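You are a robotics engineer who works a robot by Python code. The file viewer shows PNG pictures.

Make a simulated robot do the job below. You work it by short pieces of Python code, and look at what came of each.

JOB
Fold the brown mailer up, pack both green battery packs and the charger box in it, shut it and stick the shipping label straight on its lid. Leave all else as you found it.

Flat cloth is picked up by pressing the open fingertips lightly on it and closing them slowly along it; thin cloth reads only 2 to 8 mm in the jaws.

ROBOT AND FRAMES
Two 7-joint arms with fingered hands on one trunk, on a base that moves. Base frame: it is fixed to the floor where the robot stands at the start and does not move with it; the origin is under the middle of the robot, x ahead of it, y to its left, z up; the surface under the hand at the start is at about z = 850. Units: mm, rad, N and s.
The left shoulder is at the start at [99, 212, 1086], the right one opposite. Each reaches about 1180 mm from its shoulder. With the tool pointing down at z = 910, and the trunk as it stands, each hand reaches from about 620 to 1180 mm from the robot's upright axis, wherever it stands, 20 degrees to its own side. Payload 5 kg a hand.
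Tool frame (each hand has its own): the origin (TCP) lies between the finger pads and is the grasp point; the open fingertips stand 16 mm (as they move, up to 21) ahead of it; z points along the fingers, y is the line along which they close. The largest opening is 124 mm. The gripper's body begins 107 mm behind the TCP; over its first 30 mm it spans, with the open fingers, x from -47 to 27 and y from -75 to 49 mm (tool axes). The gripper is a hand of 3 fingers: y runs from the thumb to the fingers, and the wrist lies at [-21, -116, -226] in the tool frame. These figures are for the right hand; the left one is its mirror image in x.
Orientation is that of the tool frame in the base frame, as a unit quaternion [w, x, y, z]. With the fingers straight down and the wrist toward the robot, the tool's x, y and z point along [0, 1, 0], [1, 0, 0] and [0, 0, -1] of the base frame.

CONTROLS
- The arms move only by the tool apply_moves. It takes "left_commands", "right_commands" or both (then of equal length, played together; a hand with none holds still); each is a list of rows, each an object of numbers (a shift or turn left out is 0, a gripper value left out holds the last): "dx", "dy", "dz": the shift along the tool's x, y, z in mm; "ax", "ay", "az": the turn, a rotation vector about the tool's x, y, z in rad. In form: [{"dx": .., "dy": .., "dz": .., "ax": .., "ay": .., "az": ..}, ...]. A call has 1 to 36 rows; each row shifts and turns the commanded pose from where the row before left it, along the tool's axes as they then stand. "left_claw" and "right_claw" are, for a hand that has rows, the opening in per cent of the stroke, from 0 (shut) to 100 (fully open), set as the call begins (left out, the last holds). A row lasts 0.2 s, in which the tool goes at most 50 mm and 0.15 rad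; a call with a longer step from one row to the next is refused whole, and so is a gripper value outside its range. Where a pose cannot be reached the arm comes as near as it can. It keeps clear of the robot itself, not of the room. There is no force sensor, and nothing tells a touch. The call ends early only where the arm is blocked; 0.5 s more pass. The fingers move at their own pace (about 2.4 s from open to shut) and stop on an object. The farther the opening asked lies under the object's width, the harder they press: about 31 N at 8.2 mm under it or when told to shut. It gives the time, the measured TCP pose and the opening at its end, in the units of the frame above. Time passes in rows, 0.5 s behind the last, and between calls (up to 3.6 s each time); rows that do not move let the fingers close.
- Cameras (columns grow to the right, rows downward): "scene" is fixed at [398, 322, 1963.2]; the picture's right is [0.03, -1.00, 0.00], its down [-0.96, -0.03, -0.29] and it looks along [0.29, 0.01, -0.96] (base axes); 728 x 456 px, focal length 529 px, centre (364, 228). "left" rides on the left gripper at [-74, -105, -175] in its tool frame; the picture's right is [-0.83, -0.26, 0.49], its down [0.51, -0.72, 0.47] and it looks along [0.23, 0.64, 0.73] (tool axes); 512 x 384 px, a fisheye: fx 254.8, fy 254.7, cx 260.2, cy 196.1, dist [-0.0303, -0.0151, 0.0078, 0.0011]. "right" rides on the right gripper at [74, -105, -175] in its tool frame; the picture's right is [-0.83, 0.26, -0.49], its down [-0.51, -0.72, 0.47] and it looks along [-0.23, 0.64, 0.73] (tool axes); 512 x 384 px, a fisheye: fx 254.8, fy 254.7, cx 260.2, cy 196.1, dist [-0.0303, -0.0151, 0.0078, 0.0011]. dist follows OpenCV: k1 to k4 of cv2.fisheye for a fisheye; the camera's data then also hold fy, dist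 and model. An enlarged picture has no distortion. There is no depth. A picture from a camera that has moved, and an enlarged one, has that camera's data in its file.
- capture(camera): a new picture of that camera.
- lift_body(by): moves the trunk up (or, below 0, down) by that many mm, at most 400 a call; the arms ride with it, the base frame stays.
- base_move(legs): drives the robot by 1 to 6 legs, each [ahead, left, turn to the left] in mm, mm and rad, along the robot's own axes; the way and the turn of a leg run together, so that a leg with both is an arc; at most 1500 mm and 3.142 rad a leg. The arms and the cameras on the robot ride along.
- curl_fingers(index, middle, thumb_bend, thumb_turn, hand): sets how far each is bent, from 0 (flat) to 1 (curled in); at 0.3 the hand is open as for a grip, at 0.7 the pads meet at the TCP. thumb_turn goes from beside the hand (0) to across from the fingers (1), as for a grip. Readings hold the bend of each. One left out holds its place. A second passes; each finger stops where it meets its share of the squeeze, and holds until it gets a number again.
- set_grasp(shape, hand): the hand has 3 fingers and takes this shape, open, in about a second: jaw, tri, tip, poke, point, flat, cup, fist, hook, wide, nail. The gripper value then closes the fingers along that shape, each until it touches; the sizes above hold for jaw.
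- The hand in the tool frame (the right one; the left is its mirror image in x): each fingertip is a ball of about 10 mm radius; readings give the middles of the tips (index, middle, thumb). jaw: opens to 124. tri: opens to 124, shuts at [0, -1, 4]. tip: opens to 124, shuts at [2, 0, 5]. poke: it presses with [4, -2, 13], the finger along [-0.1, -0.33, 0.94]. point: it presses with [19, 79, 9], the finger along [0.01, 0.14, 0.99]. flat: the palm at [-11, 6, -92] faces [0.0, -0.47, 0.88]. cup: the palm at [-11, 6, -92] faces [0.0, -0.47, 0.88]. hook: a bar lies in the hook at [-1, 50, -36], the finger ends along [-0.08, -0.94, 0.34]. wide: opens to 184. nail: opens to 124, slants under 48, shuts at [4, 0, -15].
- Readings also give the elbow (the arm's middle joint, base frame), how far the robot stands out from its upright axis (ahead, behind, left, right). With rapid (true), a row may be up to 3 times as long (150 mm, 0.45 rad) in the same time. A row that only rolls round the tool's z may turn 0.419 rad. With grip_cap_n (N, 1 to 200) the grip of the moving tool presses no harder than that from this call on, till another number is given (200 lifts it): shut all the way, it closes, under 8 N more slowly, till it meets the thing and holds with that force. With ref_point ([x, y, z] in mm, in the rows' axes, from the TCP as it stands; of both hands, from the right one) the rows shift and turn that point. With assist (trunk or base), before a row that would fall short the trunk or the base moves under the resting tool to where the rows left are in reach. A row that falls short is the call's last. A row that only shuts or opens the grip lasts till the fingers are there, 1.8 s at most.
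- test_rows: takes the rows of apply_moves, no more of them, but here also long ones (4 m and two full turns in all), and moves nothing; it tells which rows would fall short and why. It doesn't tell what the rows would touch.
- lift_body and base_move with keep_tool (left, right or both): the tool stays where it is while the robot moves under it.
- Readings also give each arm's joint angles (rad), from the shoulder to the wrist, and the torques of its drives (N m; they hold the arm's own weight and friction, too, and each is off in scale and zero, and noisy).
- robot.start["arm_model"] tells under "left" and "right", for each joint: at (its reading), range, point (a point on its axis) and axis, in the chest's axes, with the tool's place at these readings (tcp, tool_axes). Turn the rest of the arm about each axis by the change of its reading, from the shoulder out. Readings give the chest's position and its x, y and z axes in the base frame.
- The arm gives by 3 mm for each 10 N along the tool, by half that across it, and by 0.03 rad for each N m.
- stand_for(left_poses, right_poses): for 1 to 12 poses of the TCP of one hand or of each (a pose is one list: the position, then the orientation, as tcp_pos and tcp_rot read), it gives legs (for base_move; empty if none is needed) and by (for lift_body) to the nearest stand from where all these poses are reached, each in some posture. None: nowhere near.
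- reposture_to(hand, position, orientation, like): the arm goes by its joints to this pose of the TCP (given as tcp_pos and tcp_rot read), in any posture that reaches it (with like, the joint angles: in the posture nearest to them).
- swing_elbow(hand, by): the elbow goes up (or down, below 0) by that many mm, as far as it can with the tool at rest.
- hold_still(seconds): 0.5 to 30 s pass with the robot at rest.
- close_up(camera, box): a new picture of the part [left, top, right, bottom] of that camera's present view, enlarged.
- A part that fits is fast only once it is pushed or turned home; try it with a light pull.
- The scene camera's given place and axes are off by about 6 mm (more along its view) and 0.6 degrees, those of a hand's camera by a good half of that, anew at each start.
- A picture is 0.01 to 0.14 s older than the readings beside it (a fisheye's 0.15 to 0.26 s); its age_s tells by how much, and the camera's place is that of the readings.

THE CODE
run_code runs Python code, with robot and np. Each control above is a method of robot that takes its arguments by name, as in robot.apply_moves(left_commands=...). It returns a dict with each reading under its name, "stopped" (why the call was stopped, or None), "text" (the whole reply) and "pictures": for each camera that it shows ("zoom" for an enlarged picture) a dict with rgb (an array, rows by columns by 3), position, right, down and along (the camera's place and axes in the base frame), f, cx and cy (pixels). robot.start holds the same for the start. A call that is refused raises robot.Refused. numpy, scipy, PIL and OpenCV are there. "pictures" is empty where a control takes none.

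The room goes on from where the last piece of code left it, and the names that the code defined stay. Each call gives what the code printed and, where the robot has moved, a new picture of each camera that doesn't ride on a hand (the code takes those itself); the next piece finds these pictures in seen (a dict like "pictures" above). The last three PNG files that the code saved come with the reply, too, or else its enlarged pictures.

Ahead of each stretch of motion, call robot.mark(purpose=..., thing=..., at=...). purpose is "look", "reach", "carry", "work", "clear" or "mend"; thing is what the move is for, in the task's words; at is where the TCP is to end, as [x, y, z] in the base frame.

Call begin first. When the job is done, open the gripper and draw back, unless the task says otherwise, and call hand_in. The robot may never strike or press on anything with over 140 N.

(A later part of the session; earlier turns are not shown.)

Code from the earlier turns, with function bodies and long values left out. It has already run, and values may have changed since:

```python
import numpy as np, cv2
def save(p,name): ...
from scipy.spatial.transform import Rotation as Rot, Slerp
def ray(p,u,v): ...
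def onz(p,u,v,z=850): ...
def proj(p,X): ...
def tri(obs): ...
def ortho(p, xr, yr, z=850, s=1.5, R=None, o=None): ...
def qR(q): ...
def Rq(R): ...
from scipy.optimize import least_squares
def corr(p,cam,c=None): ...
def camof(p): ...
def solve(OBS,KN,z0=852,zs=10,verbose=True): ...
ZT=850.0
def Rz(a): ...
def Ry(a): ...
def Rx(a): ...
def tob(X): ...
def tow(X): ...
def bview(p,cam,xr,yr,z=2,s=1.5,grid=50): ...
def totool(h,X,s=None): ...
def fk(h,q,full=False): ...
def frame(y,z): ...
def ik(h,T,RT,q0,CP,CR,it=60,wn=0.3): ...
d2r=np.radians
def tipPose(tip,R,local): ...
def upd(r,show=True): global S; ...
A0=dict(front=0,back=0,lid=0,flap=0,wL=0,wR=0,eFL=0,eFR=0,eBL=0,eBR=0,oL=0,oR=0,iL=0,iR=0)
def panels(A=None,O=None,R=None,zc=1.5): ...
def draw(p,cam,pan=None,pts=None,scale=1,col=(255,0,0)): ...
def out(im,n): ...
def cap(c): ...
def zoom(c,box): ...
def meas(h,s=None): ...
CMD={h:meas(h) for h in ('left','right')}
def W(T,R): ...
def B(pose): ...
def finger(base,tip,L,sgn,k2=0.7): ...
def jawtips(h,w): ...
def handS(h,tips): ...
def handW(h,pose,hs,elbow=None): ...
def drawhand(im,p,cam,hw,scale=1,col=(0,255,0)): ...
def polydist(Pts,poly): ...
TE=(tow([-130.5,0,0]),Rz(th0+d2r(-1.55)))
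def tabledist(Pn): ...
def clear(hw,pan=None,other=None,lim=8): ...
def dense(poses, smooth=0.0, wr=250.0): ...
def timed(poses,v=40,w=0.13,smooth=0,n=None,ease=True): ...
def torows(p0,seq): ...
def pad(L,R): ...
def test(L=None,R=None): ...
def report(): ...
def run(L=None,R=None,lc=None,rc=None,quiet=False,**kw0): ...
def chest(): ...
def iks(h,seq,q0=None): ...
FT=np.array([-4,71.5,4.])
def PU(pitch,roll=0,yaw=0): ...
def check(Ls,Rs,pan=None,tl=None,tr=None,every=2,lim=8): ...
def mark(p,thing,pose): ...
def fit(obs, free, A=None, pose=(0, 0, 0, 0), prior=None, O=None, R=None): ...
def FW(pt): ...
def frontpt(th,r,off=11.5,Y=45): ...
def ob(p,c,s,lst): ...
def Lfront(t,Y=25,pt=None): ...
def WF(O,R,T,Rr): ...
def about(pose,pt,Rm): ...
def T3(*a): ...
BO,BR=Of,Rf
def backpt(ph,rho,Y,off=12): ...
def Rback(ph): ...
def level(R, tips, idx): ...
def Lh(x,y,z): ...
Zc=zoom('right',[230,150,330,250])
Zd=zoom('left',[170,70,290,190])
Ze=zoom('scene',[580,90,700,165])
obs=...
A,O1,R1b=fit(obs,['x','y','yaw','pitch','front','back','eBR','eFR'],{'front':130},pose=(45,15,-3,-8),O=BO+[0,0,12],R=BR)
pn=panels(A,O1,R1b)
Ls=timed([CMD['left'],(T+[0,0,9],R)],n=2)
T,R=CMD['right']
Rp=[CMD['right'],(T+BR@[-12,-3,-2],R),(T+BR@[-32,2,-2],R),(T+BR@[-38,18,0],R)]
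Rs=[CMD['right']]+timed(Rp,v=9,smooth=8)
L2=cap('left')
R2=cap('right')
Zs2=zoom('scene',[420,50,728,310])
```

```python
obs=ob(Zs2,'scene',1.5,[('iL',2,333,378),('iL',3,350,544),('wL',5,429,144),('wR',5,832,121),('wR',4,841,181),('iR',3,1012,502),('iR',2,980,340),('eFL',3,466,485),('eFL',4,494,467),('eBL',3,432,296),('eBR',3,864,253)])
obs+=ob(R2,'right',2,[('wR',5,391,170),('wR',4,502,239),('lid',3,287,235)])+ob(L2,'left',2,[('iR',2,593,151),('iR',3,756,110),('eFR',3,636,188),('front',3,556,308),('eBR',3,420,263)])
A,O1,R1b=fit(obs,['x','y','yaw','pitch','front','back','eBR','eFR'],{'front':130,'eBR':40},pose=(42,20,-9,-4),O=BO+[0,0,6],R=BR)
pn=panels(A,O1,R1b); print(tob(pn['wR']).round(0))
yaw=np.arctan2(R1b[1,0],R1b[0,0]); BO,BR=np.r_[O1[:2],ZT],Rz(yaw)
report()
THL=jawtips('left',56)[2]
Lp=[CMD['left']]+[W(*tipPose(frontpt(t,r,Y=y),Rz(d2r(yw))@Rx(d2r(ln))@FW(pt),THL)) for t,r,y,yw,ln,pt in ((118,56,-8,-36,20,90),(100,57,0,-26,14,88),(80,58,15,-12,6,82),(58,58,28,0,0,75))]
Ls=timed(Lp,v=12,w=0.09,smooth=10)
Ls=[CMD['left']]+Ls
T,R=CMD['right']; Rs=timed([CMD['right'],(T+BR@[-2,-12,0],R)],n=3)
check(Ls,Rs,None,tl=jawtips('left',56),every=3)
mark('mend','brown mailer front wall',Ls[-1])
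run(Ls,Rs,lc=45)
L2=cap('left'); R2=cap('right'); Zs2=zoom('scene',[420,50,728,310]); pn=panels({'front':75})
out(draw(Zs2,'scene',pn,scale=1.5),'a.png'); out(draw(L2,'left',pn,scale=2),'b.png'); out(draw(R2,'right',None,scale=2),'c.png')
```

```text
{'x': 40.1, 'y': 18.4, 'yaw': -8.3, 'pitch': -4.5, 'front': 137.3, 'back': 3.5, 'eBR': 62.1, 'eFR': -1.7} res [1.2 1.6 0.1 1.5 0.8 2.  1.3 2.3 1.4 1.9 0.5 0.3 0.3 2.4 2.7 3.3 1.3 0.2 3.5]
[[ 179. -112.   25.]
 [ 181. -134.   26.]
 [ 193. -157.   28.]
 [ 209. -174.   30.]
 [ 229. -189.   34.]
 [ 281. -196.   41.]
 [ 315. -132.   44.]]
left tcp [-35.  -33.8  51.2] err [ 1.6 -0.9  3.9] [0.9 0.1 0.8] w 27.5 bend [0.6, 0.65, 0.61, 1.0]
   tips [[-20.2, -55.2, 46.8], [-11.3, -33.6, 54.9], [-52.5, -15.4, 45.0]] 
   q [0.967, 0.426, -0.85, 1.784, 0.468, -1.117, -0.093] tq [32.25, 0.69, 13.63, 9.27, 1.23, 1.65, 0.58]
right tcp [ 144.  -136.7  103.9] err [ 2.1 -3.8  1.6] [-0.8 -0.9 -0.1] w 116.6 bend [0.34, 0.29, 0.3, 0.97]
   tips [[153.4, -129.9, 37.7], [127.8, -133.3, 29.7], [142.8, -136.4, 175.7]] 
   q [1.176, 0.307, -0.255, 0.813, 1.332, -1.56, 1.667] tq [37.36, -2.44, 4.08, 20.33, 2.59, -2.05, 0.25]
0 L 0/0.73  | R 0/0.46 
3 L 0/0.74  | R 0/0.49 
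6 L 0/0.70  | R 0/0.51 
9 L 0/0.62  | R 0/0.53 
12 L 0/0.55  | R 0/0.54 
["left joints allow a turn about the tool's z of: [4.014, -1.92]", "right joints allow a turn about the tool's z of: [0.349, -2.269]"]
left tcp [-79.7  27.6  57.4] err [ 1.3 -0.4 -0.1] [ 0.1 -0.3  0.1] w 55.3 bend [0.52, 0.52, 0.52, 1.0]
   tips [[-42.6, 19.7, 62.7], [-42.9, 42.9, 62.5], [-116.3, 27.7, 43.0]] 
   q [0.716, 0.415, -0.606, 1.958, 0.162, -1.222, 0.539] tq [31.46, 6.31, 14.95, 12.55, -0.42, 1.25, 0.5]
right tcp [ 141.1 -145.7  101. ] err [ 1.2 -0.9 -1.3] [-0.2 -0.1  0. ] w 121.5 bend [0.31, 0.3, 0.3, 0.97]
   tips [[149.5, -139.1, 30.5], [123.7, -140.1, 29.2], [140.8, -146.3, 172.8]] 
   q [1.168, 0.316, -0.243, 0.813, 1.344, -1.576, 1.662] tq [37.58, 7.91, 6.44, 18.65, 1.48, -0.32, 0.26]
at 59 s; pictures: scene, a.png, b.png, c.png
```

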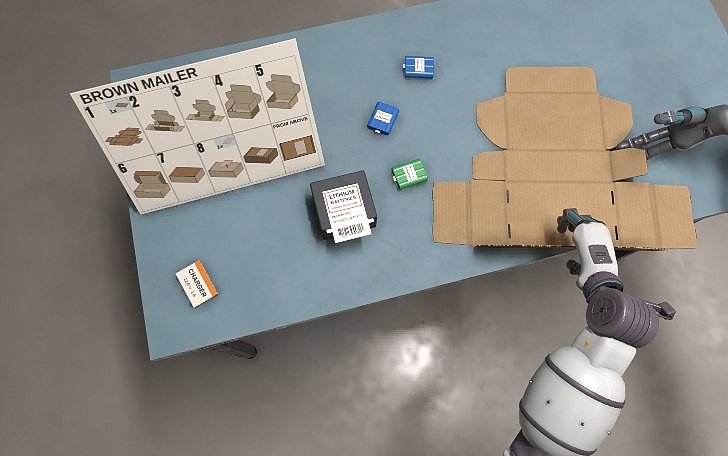

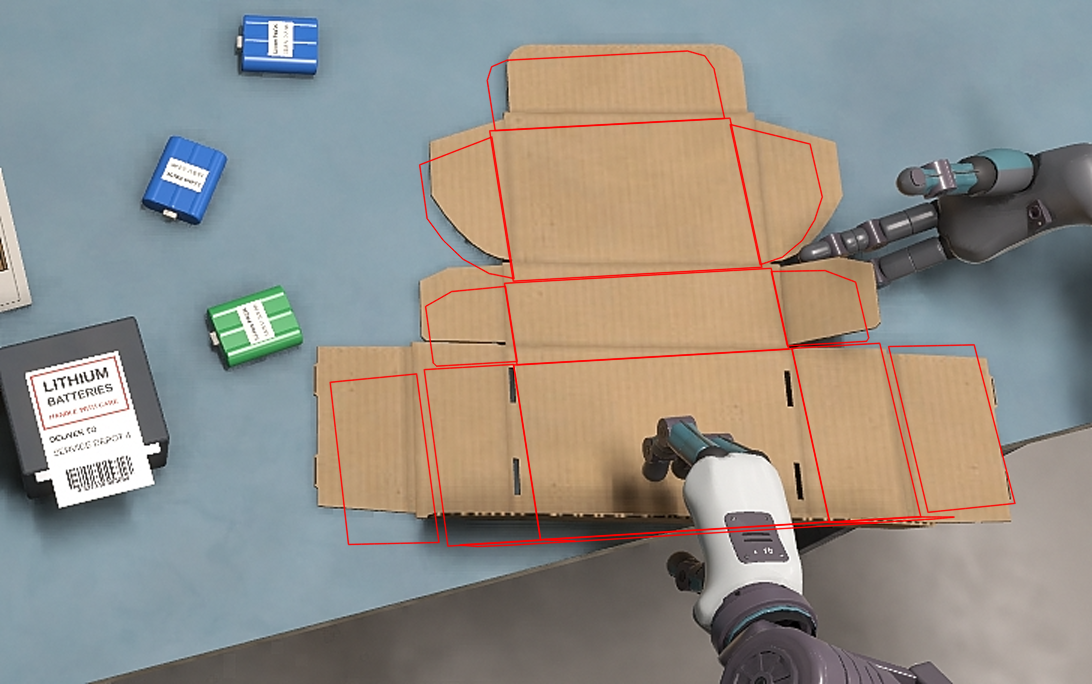

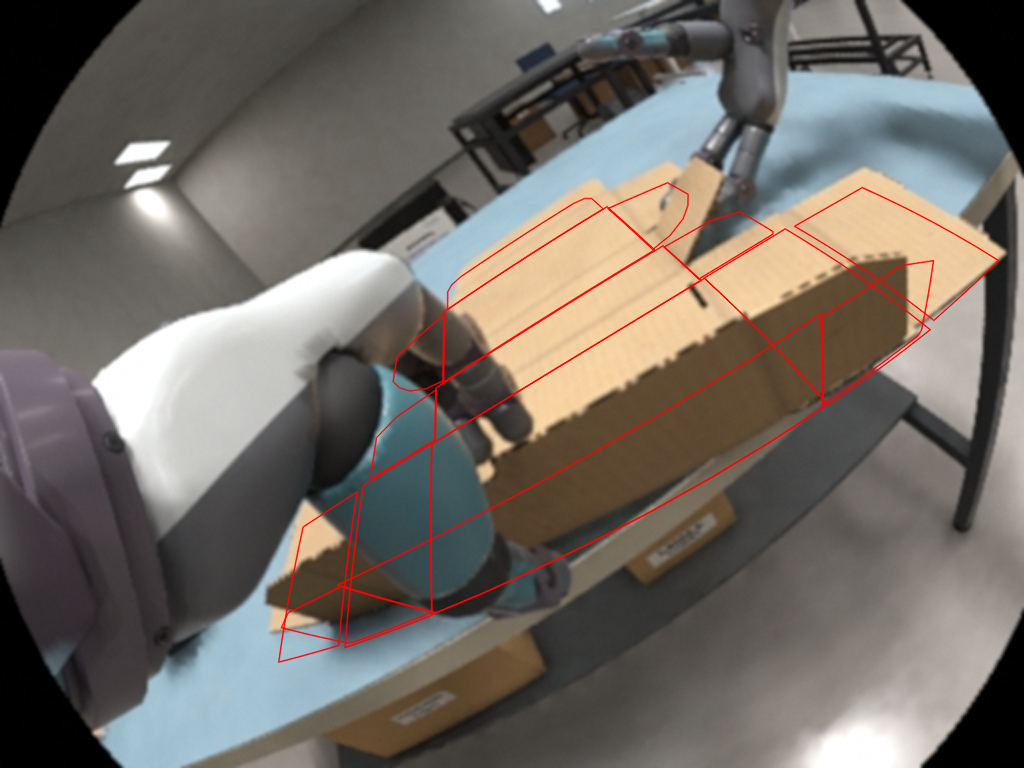

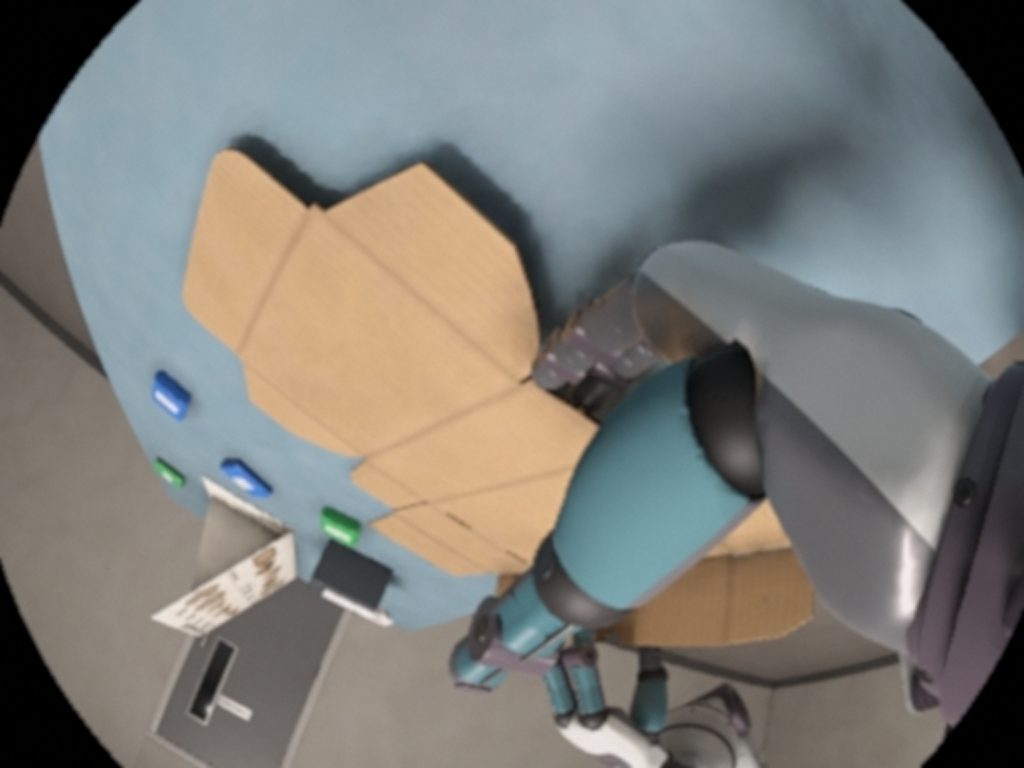

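```python
def fit2(obs,free,A=None,pose=None):
    base=dict(x=0,y=0,z=0,yaw=0,pitch=0,roll=0); base.update(A0); base.update(A or {}); base.update(pose or {})
    def build(v):
        d=dict(base); d.update(zip(free,v))
        return d,BO+BR@np.array([d['x'],d['y'],d['z']]),BR@Rz(d2r(d['yaw']))@Ry(d2r(d['pitch']))@Rx(d2r(d['roll']))
    def res(v):
        d,o,r=build(v); pn=panels({k:d[k] for k in A0},o,r); e=[]
        for p,c,n,i,u,vv in obs:
            q=corr(p,c); e.append(np.cross(pn[n][i]-q['position'],ray(q,u,vv)))
        return np.r_[np.concatenate(e),(v-np.array([base[k] for k in free]))*0.02]
    s=least_squares(res,[base[k] for k in free],loss='soft_l1')
    d,o,r=build(s.x); print({k:round(float(d[k]),1) for k in free},'res',np.linalg.norm(res(s.x)[:3*len(obs)].reshape(-1,3),axis=1).round(1))
    return {k:d[k] for k in A0},o,r
obs=ob(Zs2,'scene',1.5,[('iL',2,318,347),('iL',3,318,506),('wL',5,430,140),('wR',5,836,143),('wR',4,843,200),('iR',3,1011,521),('iR',2,987,357),('eBL',3,421,281),('eBR',3,876,266),('eFL',3,427,515),('lid',3,746,113),('lid',2,505,112)])
obs+=ob(R2,'right',2,[('wR',5,422,164),('wR',4,515,244),('lid',3,315,205),('eBL',3,352,476)])+ob(L2,'left',2,[('iR',2,864,167),('iR',3,1006,255),('eFR',3,907,257),('front',3,743,311),('eBR',3,696,156),('eFL',3,268,592),('iL',3,270,631)])
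A,O1,R1b=fit2(obs,['x','y','z','yaw','pitch','roll','front','back','eBR','eFR','wR'],{'front':78,'eBR':40},dict(x=10,y=0,z=5,yaw=-4,pitch=-3))
pn=panels(A,O1,R1b); print(tob(pn['wR']).round(0)); print(tob(pn['eBR']).round(0)); print(tob(pn['bottom']).round(0))
out(draw(Zs2,'scene',pn,scale=1.5),'a.png'); out(draw(L2,'left',pn,scale=2),'b.png'); out(draw(R2,'right',pn,scale=2),'c.png')
```

```text
{'x': 7.1, 'y': 15.0, 'z': 10.2, 'yaw': -5.9, 'pitch': 0.2, 'roll': -3.5, 'front': 79.4, 'back': -0.1, 'eBR': 36.2, 'eFR': -4.4, 'wR': 0.7} res [ 0.6  0.5  1.3  0.4  2.5  1.1  0.3  1.   2.8 10.1  6.9  0.2  1.4  1.3  0.5  4.3  1.2  2.   1.1  0.3  2.6  2.6  6.1]
[[ 152. -109.   18.]
 [ 156. -131.   19.]
 [ 169. -153.   21.]
 [ 186. -170.   22.]
 [ 207. -183.   22.]
 [ 260. -189.   22.]
 [ 291. -123.   17.]]
[[  75. -110.   19.]
 [  70. -163.   63.]
 [  72. -165.   65.]
 [ 125. -170.   64.]
 [ 139. -153.   49.]
 [ 144. -117.   18.]]
[[ -82.  -97.   19.]
 [  71. -113.   19.]
 [  96.  127.    4.]
 [ -57.  143.    5.]]
at 59 s; pictures: a.png, b.png, c.png
```

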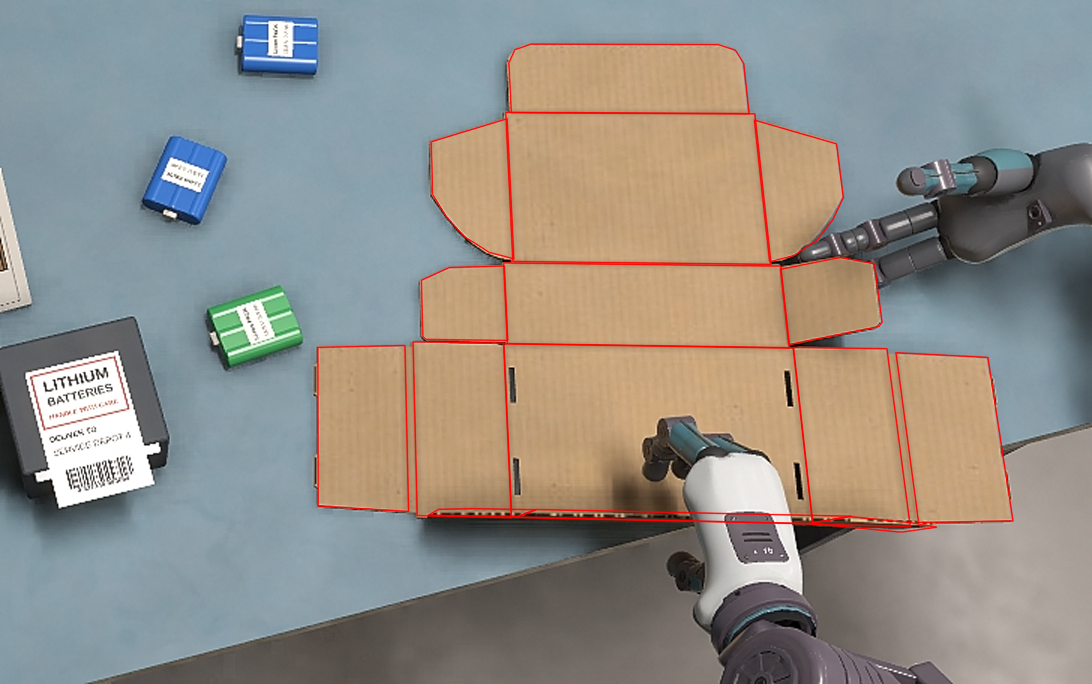

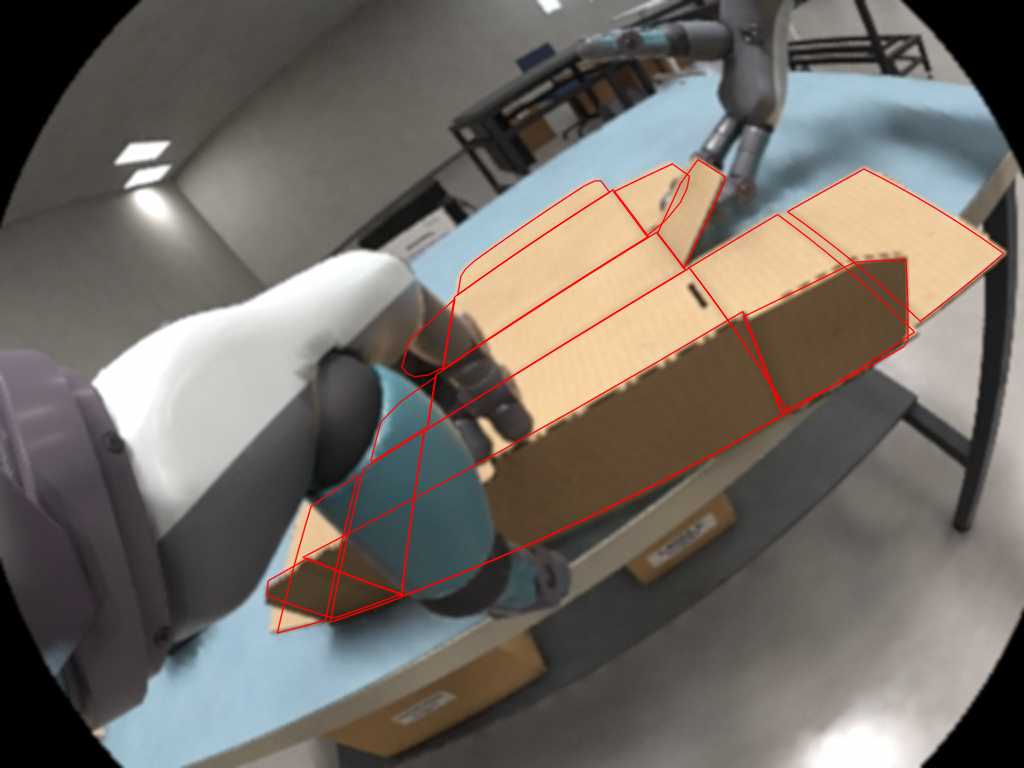

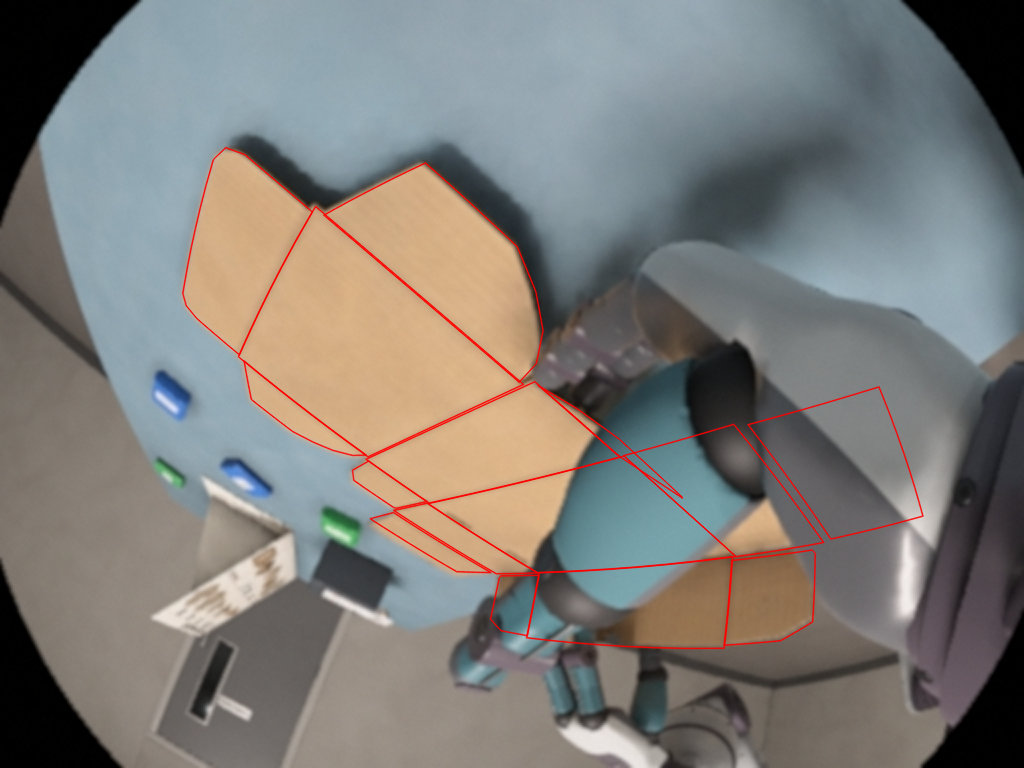

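```python
yaw=np.arctan2(R1b[1,0],R1b[0,0]); BO,BR=np.r_[O1[:2],ZT],Rz(yaw)
report(); print('edge',tob(TE[0]),tob(TE[0]+TE[1]@[0,-250,0]),tob(TE[0]+TE[1]@[0,200,0]))
Tp,Rp_=tipPose(frontpt(79,52,off=0,Y=24)+[0,0,8],FW(79),(0,0,4.5))
Ls=timed([CMD['left'],W(Tp,Rp_)],v=10,w=0.06)+[W(Tp,Rp_)]*3
T,R=CMD['right']; Rs=timed([CMD['right'],(T+BR@[-4,-3,0],R)],n=2)
mark('mend','brown mailer front wall',Ls[-1])
run(Ls,None,lc=0,grip_cap_n=30)
Ecr=np.array([-77,24,10.])
p2=about((Tp,Rp_),Ecr,Ry(d2r(-15))); p2=(p2[0]+[0,0,25],p2[1])
Ls=timed([CMD['left'],W(*p2)],v=8,w=0.05)
run(Ls,Rs)
L2=cap('left'); R2=cap('right'); Zs2=zoom('scene',[420,50,728,310])
out(draw(Zs2,'scene',None,scale=1.5),'a.png'); out(draw(L2,'left',None,scale=2),'b.png'); out(draw(R2,'right',None,scale=2),'c.png')
```

```text
left tcp [-87.7   3.6  57.4] err [ 1.4 -0.3 -0.1] [ 0.1 -0.3  0.1] w 55.3 bend [0.52, 0.52, 0.52, 1.0]
   tips [[-50.0, -0.4, 62.7], [-52.6, 22.7, 62.5], [-124.1, -0.0, 43.0]] 
   q [0.716, 0.415, -0.606, 1.958, 0.162, -1.222, 0.539] tq [31.46, 6.31, 14.95, 12.55, -0.42, 1.25, 0.5]
right tcp [ 149.6 -146.2  101. ] err [ 1.3 -0.8 -1.3] [-0.2 -0.2  0. ] w 121.5 bend [0.31, 0.3, 0.3, 0.97]
   tips [[157.3, -138.8, 30.5], [131.8, -142.4, 29.2], [149.4, -146.8, 172.8]] 
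   q [1.168, 0.316, -0.243, 0.813, 1.344, -1.576, 1.662] tq [37.58, 7.91, 6.44, 18.65, 1.48, -0.32, 0.26]
edge [-73.11 -47.08   0.  ] [  -1.68 -286.66    0.  ] [-130.25  144.58    0.  ]
["left joints allow a turn about the tool's z of: [3.665, -2.094]"]
left tcp [-87.2  22.4  65.7] err [ 0.5 -1.6  0.7] [-0.1 -0.2  0. ] w 0.0 bend [0.7, 0.71, 0.69, 1.0]
   tips [[-80.9, 15.0, 61.7], [-80.6, 37.0, 63.2], [-97.0, 22.6, 60.8]] 
   q [0.775, 0.468, -0.595, 1.923, 0.36, -1.229, 0.424] tq [32.51, 7.39, 16.64, 12.89, -0.04, 1.31, 0.46]
right tcp [ 149.4 -146.2  100.5] err [ 1.1 -0.8 -1.8] [-0.2 -0.1 -0.1] w 121.5 bend [0.31, 0.3, 0.3, 0.97]
   tips [[157.0, -138.8, 29.9], [134.1, -144.0, 28.3], [149.3, -146.8, 172.3]] 
   q [1.168, 0.316, -0.243, 0.813, 1.344, -1.576, 1.662] tq [37.9, 8.01, 6.46, 19.16, 1.54, -0.35, 0.34]
["left joints allow a turn about the tool's z of: [4.712, -2.269]", "right joints allow a turn about the tool's z of: [0.349, -2.269]"]
left tcp [-100.8   23.5   84. ] err [ 0.8 -0.5 -1.3] [0.3 0.  0.4] w 0.0 bend [0.7, 0.71, 0.69, 1.0]
   tips [[-93.9, 14.1, 82.3], [-93.5, 38.5, 83.9], [-110.1, 23.8, 76.2]] 
   q [0.628, 0.508, -0.548, 2.04, 0.185, -0.986, 0.483] tq [29.4, 8.98, 16.01, 13.08, -0.19, 1.58, 0.56]
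right tcp [ 145.  -148.4  101.2] err [ 0.6  0.1 -1.1] [-0.2 -0.1  0.1] w 121.9 bend [0.31, 0.3, 0.3, 0.97]
   tips [[152.5, -140.9, 30.6], [129.0, -143.8, 29.4], [144.8, -149.0, 173.0]] 
   q [1.152, 0.321, -0.239, 0.838, 1.347, -1.578, 1.672] tq [37.16, 7.93, 6.54, 19.01, 1.39, -0.31, 0.3]
at 64 s; pictures: scene, a.png, b.png, c.png
```

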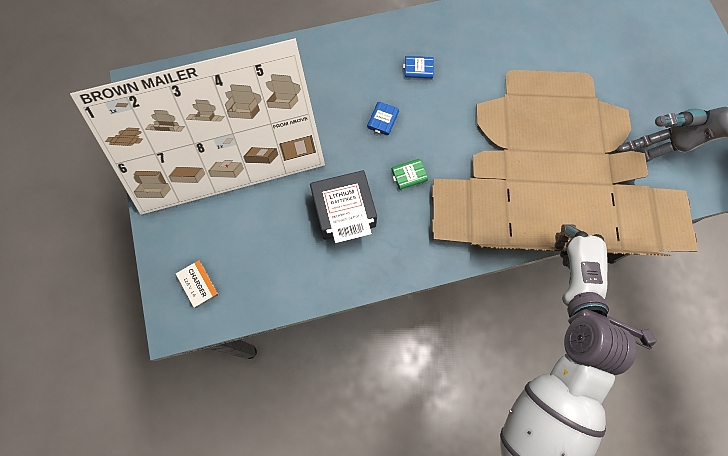

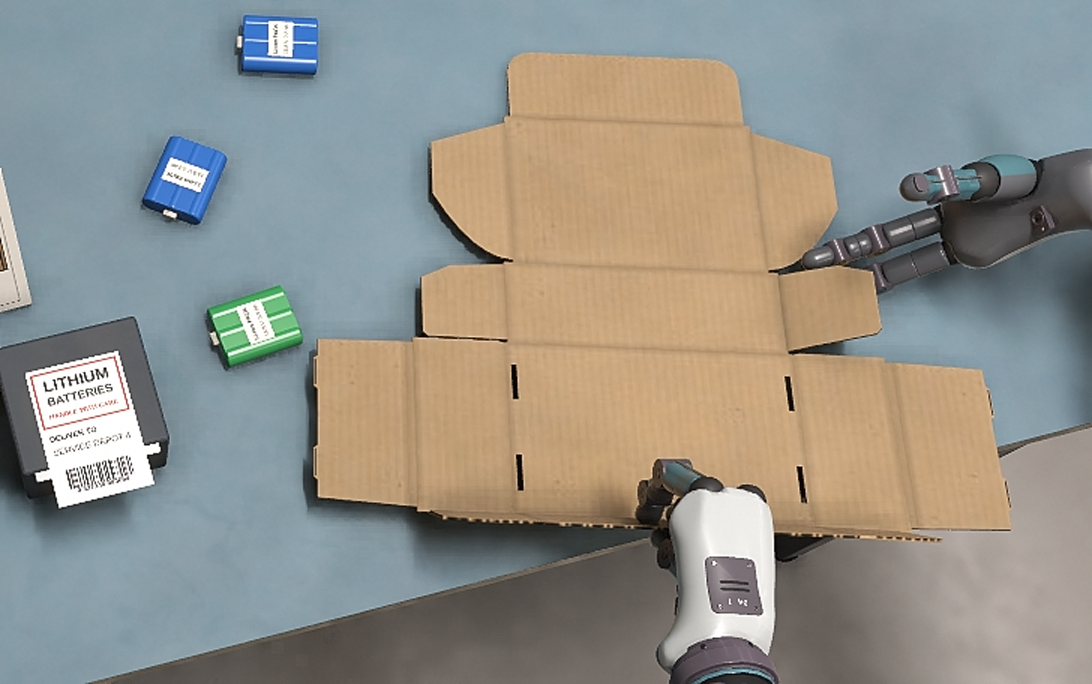

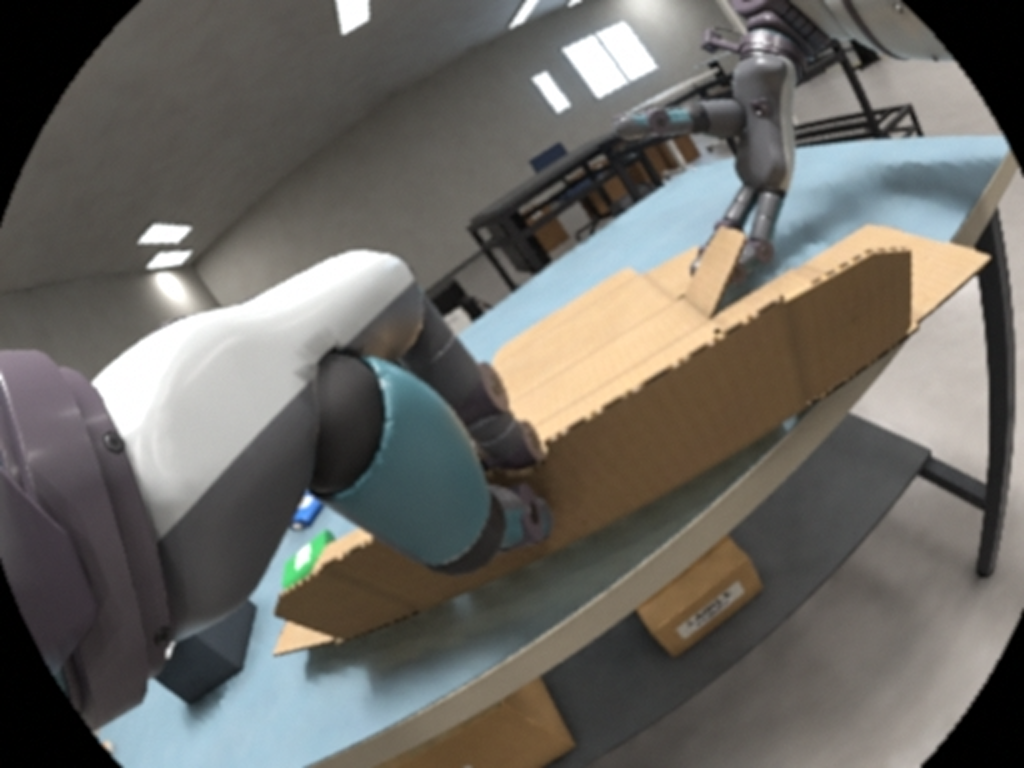

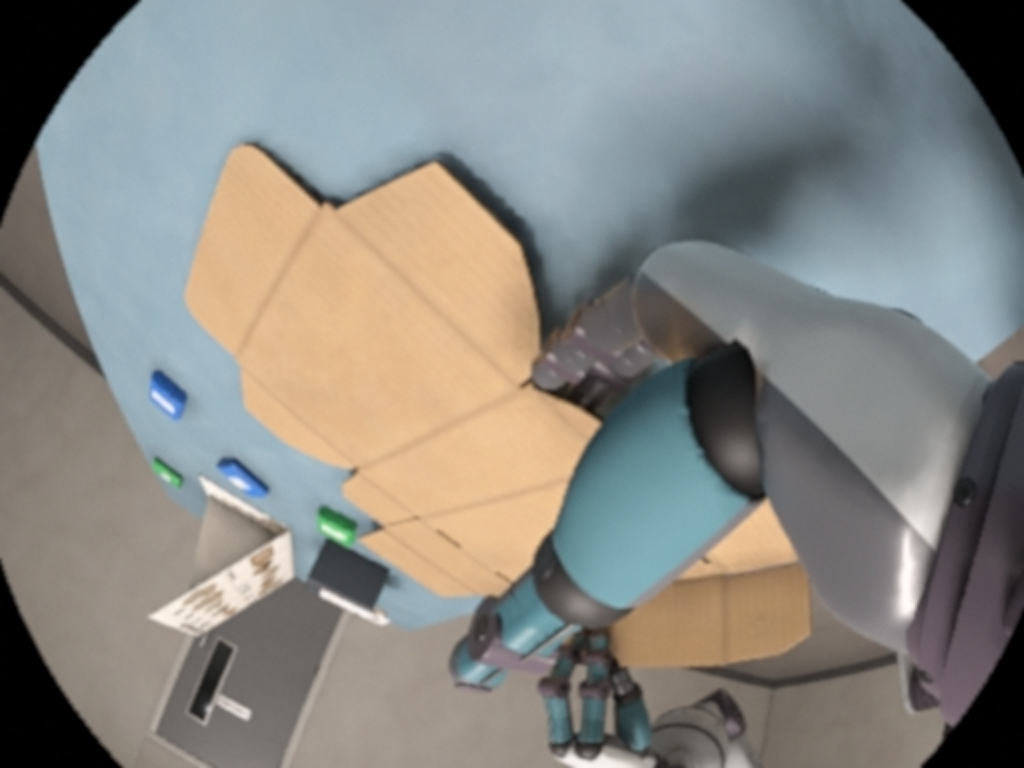

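```python
obs=ob(Zs2,'scene',1.5,[('iL',2,317,340),('iL',3,318,497),('wL',5,432,143),('wR',5,830,157),('wR',4,837,212),('iR',3,1011,529),('iR',2,981,369),('eBL',3,423,276),('eBR',3,874,273),('eFR',3,941,540)])
obs+=ob(R2,'right',2,[('wR',5,436,162),('wR',4,519,244),('lid',2,328,203),('eBL',3,343,490),('iL',2,360,540),('eFR',3,810,634)])+ob(L2,'left',2,[('iR',2,868,225),('iR',3,991,257),('eFR',3,910,250),('front',3,781,296),('eBR',3,722,224),('eFL',3,278,597),('iL',3,274,654)])
A,O1,R1b=fit2(obs,['x','y','z','yaw','pitch','roll','front','back','eBR','lid'],{'front':72,'eBR':35},dict(z=25,pitch=4))
pn=panels(A,O1,R1b); print(tob(pn['wR']).round(0)); print(tob(pn['eBR']).round(0)); print(tob(pn['bottom']).round(0))
```

```text
{'x': -6.4, 'y': 3.9, 'z': 25.5, 'yaw': -0.5, 'pitch': 4.1, 'roll': -0.1, 'front': 66.7, 'back': 1.5, 'eBR': 35.5, 'lid': -1.9} res [  1.    0.3   1.8   2.3   1.1   0.8   0.7   0.8   0.6   1.8   2.9   2.8 154.1   5.6   4.5   1.3   0.7   1.1   2.1   1.4   1.2   7.5   1. ]
[[ 149. -107.   18.]
 [ 155. -128.   17.]
 [ 170. -149.   16.]
 [ 189. -164.   15.]
 [ 211. -176.   13.]
 [ 263. -176.    9.]
 [ 288. -108.    7.]]
[[  72. -114.   21.]
 [  74. -171.   62.]
 [  77. -173.   63.]
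 [ 129. -173.   61.]
 [ 141. -154.   46.]
 [ 142. -115.   18.]]
[[ -84. -116.   33.]
 [  69. -118.   22.]
 [  72.  124.   21.]
 [ -82.  126.   32.]]
at 64 s; pictures: none, as the robot has not moved
```

```python
Ecr=np.array([-80,24,33.])
p3=about(p2,Ecr,Ry(d2r(-24))); p3=(p3[0]+[8,0,20],p3[1])
Ls=timed([CMD['left'],W(*p3)],v=8,w=0.06)
check(Ls,None,None,every=4)
mark('mend','brown mailer lid',Ls[-1])
run(Ls)
L2=cap('left'); R2=cap('right'); Zs2=zoom('scene',[420,50,728,310])
out(draw(Zs2,'scene',None,scale=1.5),'a.png'); out(draw(L2,'left',None,scale=2),'b.png'); out(draw(R2,'right',None,scale=2),'c.png')
```

```text
0 L 0/0.47  | R 0/0.44 
4 L 0/0.45  | R 0/0.50 
8 L 0/0.47  | R 0/0.53 
["left joints allow a turn about the tool's z of: [1.92, -2.967]"]
left tcp [-111.6   21.6   92.7] err [ 1.4 -2.4  0.7] [0.4 0.2 0.1] w 0.0 bend [0.7, 0.71, 0.69, 1.0]
   tips [[-104.7, 12.2, 93.9], [-104.1, 36.3, 95.3], [-116.9, 21.0, 82.5]] 
   q [0.361, 0.415, -0.4, 2.039, -0.148, -0.449, 0.541] tq [21.14, 7.69, 12.92, 15.4, 0.08, 2.05, 0.6]
right tcp [ 144.9 -148.8  101.4] err [ 0.5 -0.3 -0.9] [-0.2 -0.1  0.1] w 122.0 bend [0.31, 0.3, 0.3, 0.97]
   tips [[152.4, -141.3, 30.8], [128.9, -144.2, 29.6], [144.8, -149.4, 173.2]] 
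   q [1.152, 0.321, -0.239, 0.838, 1.346, -1.578, 1.672] tq [37.24, 7.61, 6.27, 18.48, 1.39, -0.33, 0.29]
at 66 s; pictures: scene, a.png, b.png, c.png
```

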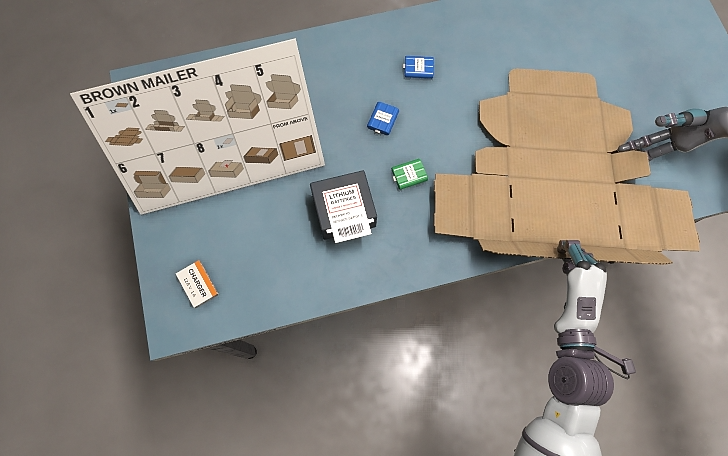

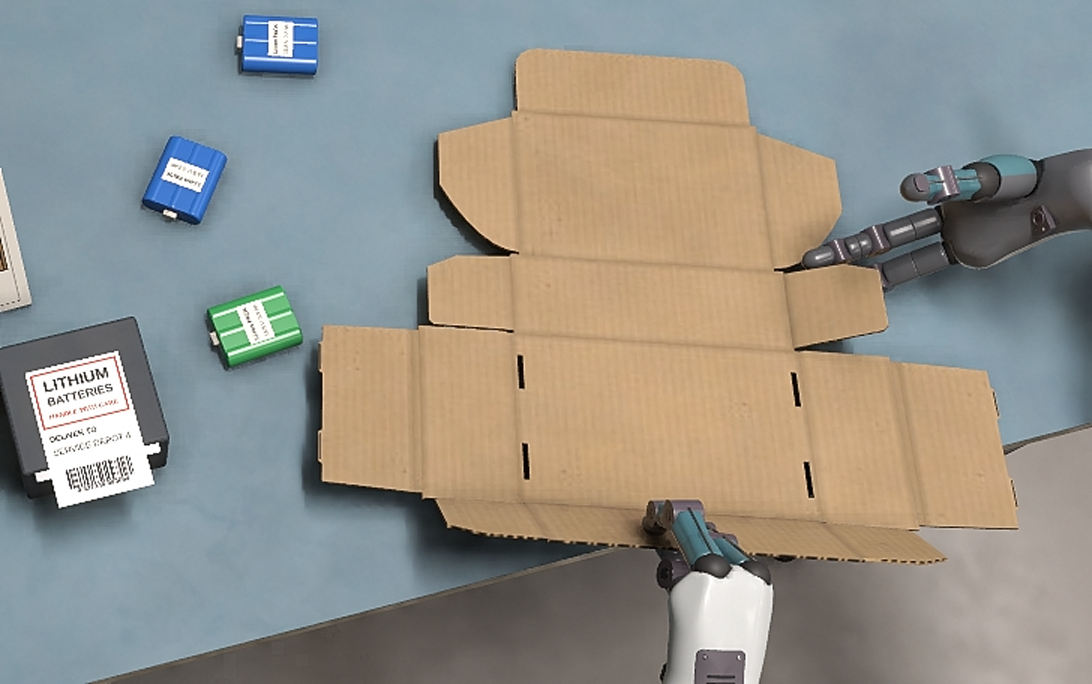

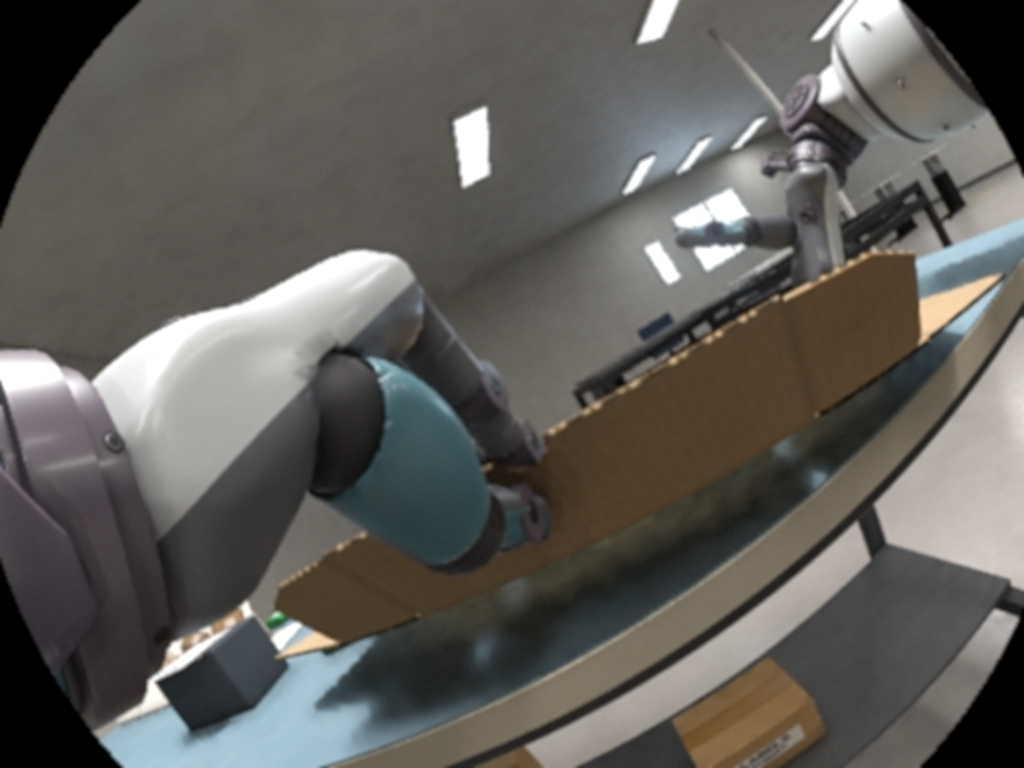

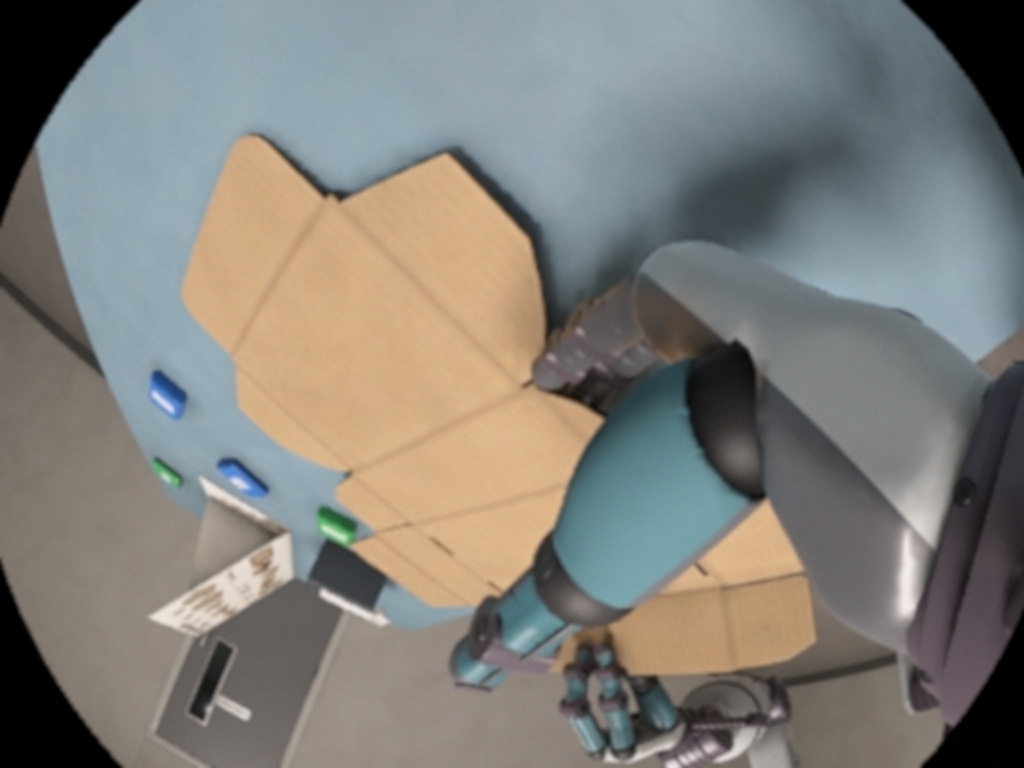

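```python
obs=ob(Zs2,'scene',1.5,[('iL',2,324,326),('iL',3,322,481),('wL',5,440,133),('wR',5,835,160),('wR',4,842,215),('iR',3,1018,528),('iR',2,987,371),('eBL',3,429,266),('eBR',3,879,270),('eFR',3,946,560),('eFL',3,449,525)])
obs+=ob(R2,'right',2,[('wR',5,447,153),('wR',4,529,238),('lid',3,331,196),('eBL',3,336,490),('iL',2,353,544),('eFR',3,815,640)])+ob(L2,'left',2,[('iR',3,1003,274),('eFR',3,914,254),('front',3,783,296),('eFL',3,277,588),('iL',3,276,657)])
A,O1,R1b=fit2(obs,['x','y','z','yaw','pitch','roll','front','back','eBR','lid'],{'front':50,'eBR':35},dict(z=40,pitch=8))
pn=panels(A,O1,R1b); print(tob(pn['wR']).round(0)); print(tob(pn['bottom']).round(0)); print(tob(pn['front']).round(0))
T,R=meas('left'); pc=T+R@[0,0,4.5]; F=pn['front']; e1=(F[1]-F[0])/np.linalg.norm(F[1]-F[0]); e2=(F[3]-F[0])/np.linalg.norm(F[3]-F[0])
print('pinch along crease',(pc-F[0])@e1-118,'r',(pc-F[0])@e2,'off',(pc-F[0])@np.cross(e1,e2))
```

```text
{'x': -3.3, 'y': 1.9, 'z': 36.3, 'yaw': -1.3, 'pitch': 6.6, 'roll': 1.2, 'front': 46.0, 'back': -1.3, 'eBR': 35.1, 'lid': 5.2} res [1.1 0.6 1.  0.4 2.2 1.  0.6 1.  1.  2.  1.2 1.5 2.4 0.3 7.5 3.3 2.5 1.1 1.8 1.1 9.4 0.3]
[[ 150. -111.   16.]
 [ 155. -132.   15.]
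 [ 170. -153.   14.]
 [ 188. -169.   13.]
 [ 210. -181.   11.]
 [ 263. -182.    9.]
 [ 289. -114.    9.]]
[[ -83. -117.   44.]
 [  70. -121.   26.]
 [  76.  121.   31.]
 [ -77.  125.   49.]]
[[ -83. -114.   44.]
 [ -77.  122.   49.]
 [-122.  122.  109.]
 [-128. -114.  104.]]
pinch along crease 18.130383572471686 r 51.627446203020625 off 2.8992862519978995
at 66 s; pictures: none, as the robot has not moved
```

```python
yaw=np.arctan2(R1b[1,0],R1b[0,0]); BO,BR=np.r_[O1[:2],ZT],Rz(yaw)
nT=TE[1][:,0]; ex=(BO-TE[0])@nT; print('centre behind edge',ex)
Oback=BO.copy()
O2=BO-nT*(ex-36)
pinF=tipPose(frontpt(60,52,off=0,Y=18),FW(58),(0,0,4.5))
g0=WF(O2,BR,*pinF)
def tipE(pose,b): 
    return about(pose,TE[0],Rot.from_rotvec(-TE[1][:,1]*d2r(b)).as_matrix())
Lp=[CMD['left'],(g0[0]+[0,0,6],g0[1]),tipE(g0,5),tipE(g0,12),tipE(g0,21)]
T,R=CMD['right']
RS=WF(O2,BR,*tipPose((185,-215,28),PU(8,0,0),FT))
Rp=[CMD['right'],(T+BR@[0,-45,2],R),(T+BR@[0,-75,2],R),RS]
Rs=timed(Rp,v=22,w=0.08,smooth=16)
Ls=[CMD['left']]*3+timed(Lp,v=12,w=0.07,smooth=10)
check(Ls,Rs,None,every=3); test(Ls,Rs)
mark('mend','brown mailer lid',Ls[-1])
run(Ls,Rs)
BO=O2
L2=cap('left'); R2=cap('right'); Zs2=zoom('scene',[420,50,728,310])
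out(draw(Zs2,'scene',None,scale=1.5),'a.png'); out(draw(L2,'left',None,scale=2),'b.png'); out(draw(R2,'right',None,scale=2),'c.png')
```

```text
centre behind edge 80.85192354320017
0 L 0/0.47  | R 0/0.44 
3 L 0/0.46  | R 0/0.44 
6 L 0/0.41  | R 0/0.60 
9 L 0/0.42  | R 0/0.67 
12 L 0/0.48  | R 0/0.69 
13 L 0/0.49  | R 0/0.70 
every row is in reach
left fingertips at the last pose, as now bent (base frame): [[623.0, -119.0, 876.0], [623.0, -95.0, 881.0], [611.0, -109.0, 865.0]]
right fingertips at the last pose, as now bent (base frame): [[925.0, -347.0, 878.0], [901.0, -346.0, 877.0], [917.0, -329.0, 1020.0]]
["left joints allow a turn about the tool's z of: [2.094, -0.349]", "right joints allow a turn about the tool's z of: [1.047, -2.967]"]
left tcp [-162.5   -2.2   26.7] err [-1.  -2.   0.7] [-0.  -0.2  0. ] w 0.0 bend [0.7, 0.71, 0.69, 1.0]
   tips [[-156.1, -11.4, 26.7], [-155.3, 12.3, 31.1], [-167.3, -1.7, 16.2]] 
   q [0.173, 0.351, -0.358, 2.019, -0.363, -0.251, 0.524] tq [14.53, 7.03, 10.96, 14.2, 0.12, 0.8, 0.55]
right tcp [ 148.2 -223.9   98.3] err [ 1.8 -1.1 -1.1] [ 0.3  0.  -0.1] w 122.0 bend [0.31, 0.3, 0.3, 0.97]
   tips [[157.1, -230.0, 27.8], [133.5, -227.9, 26.2], [148.0, -212.6, 169.2]] 
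   q [0.972, 0.457, -0.22, 1.215, 1.237, -1.499, 2.014] tq [32.77, 15.5, 9.23, 17.47, 0.95, 0.23, 0.31]
at 69 s; pictures: scene, a.png, b.png, c.png
```

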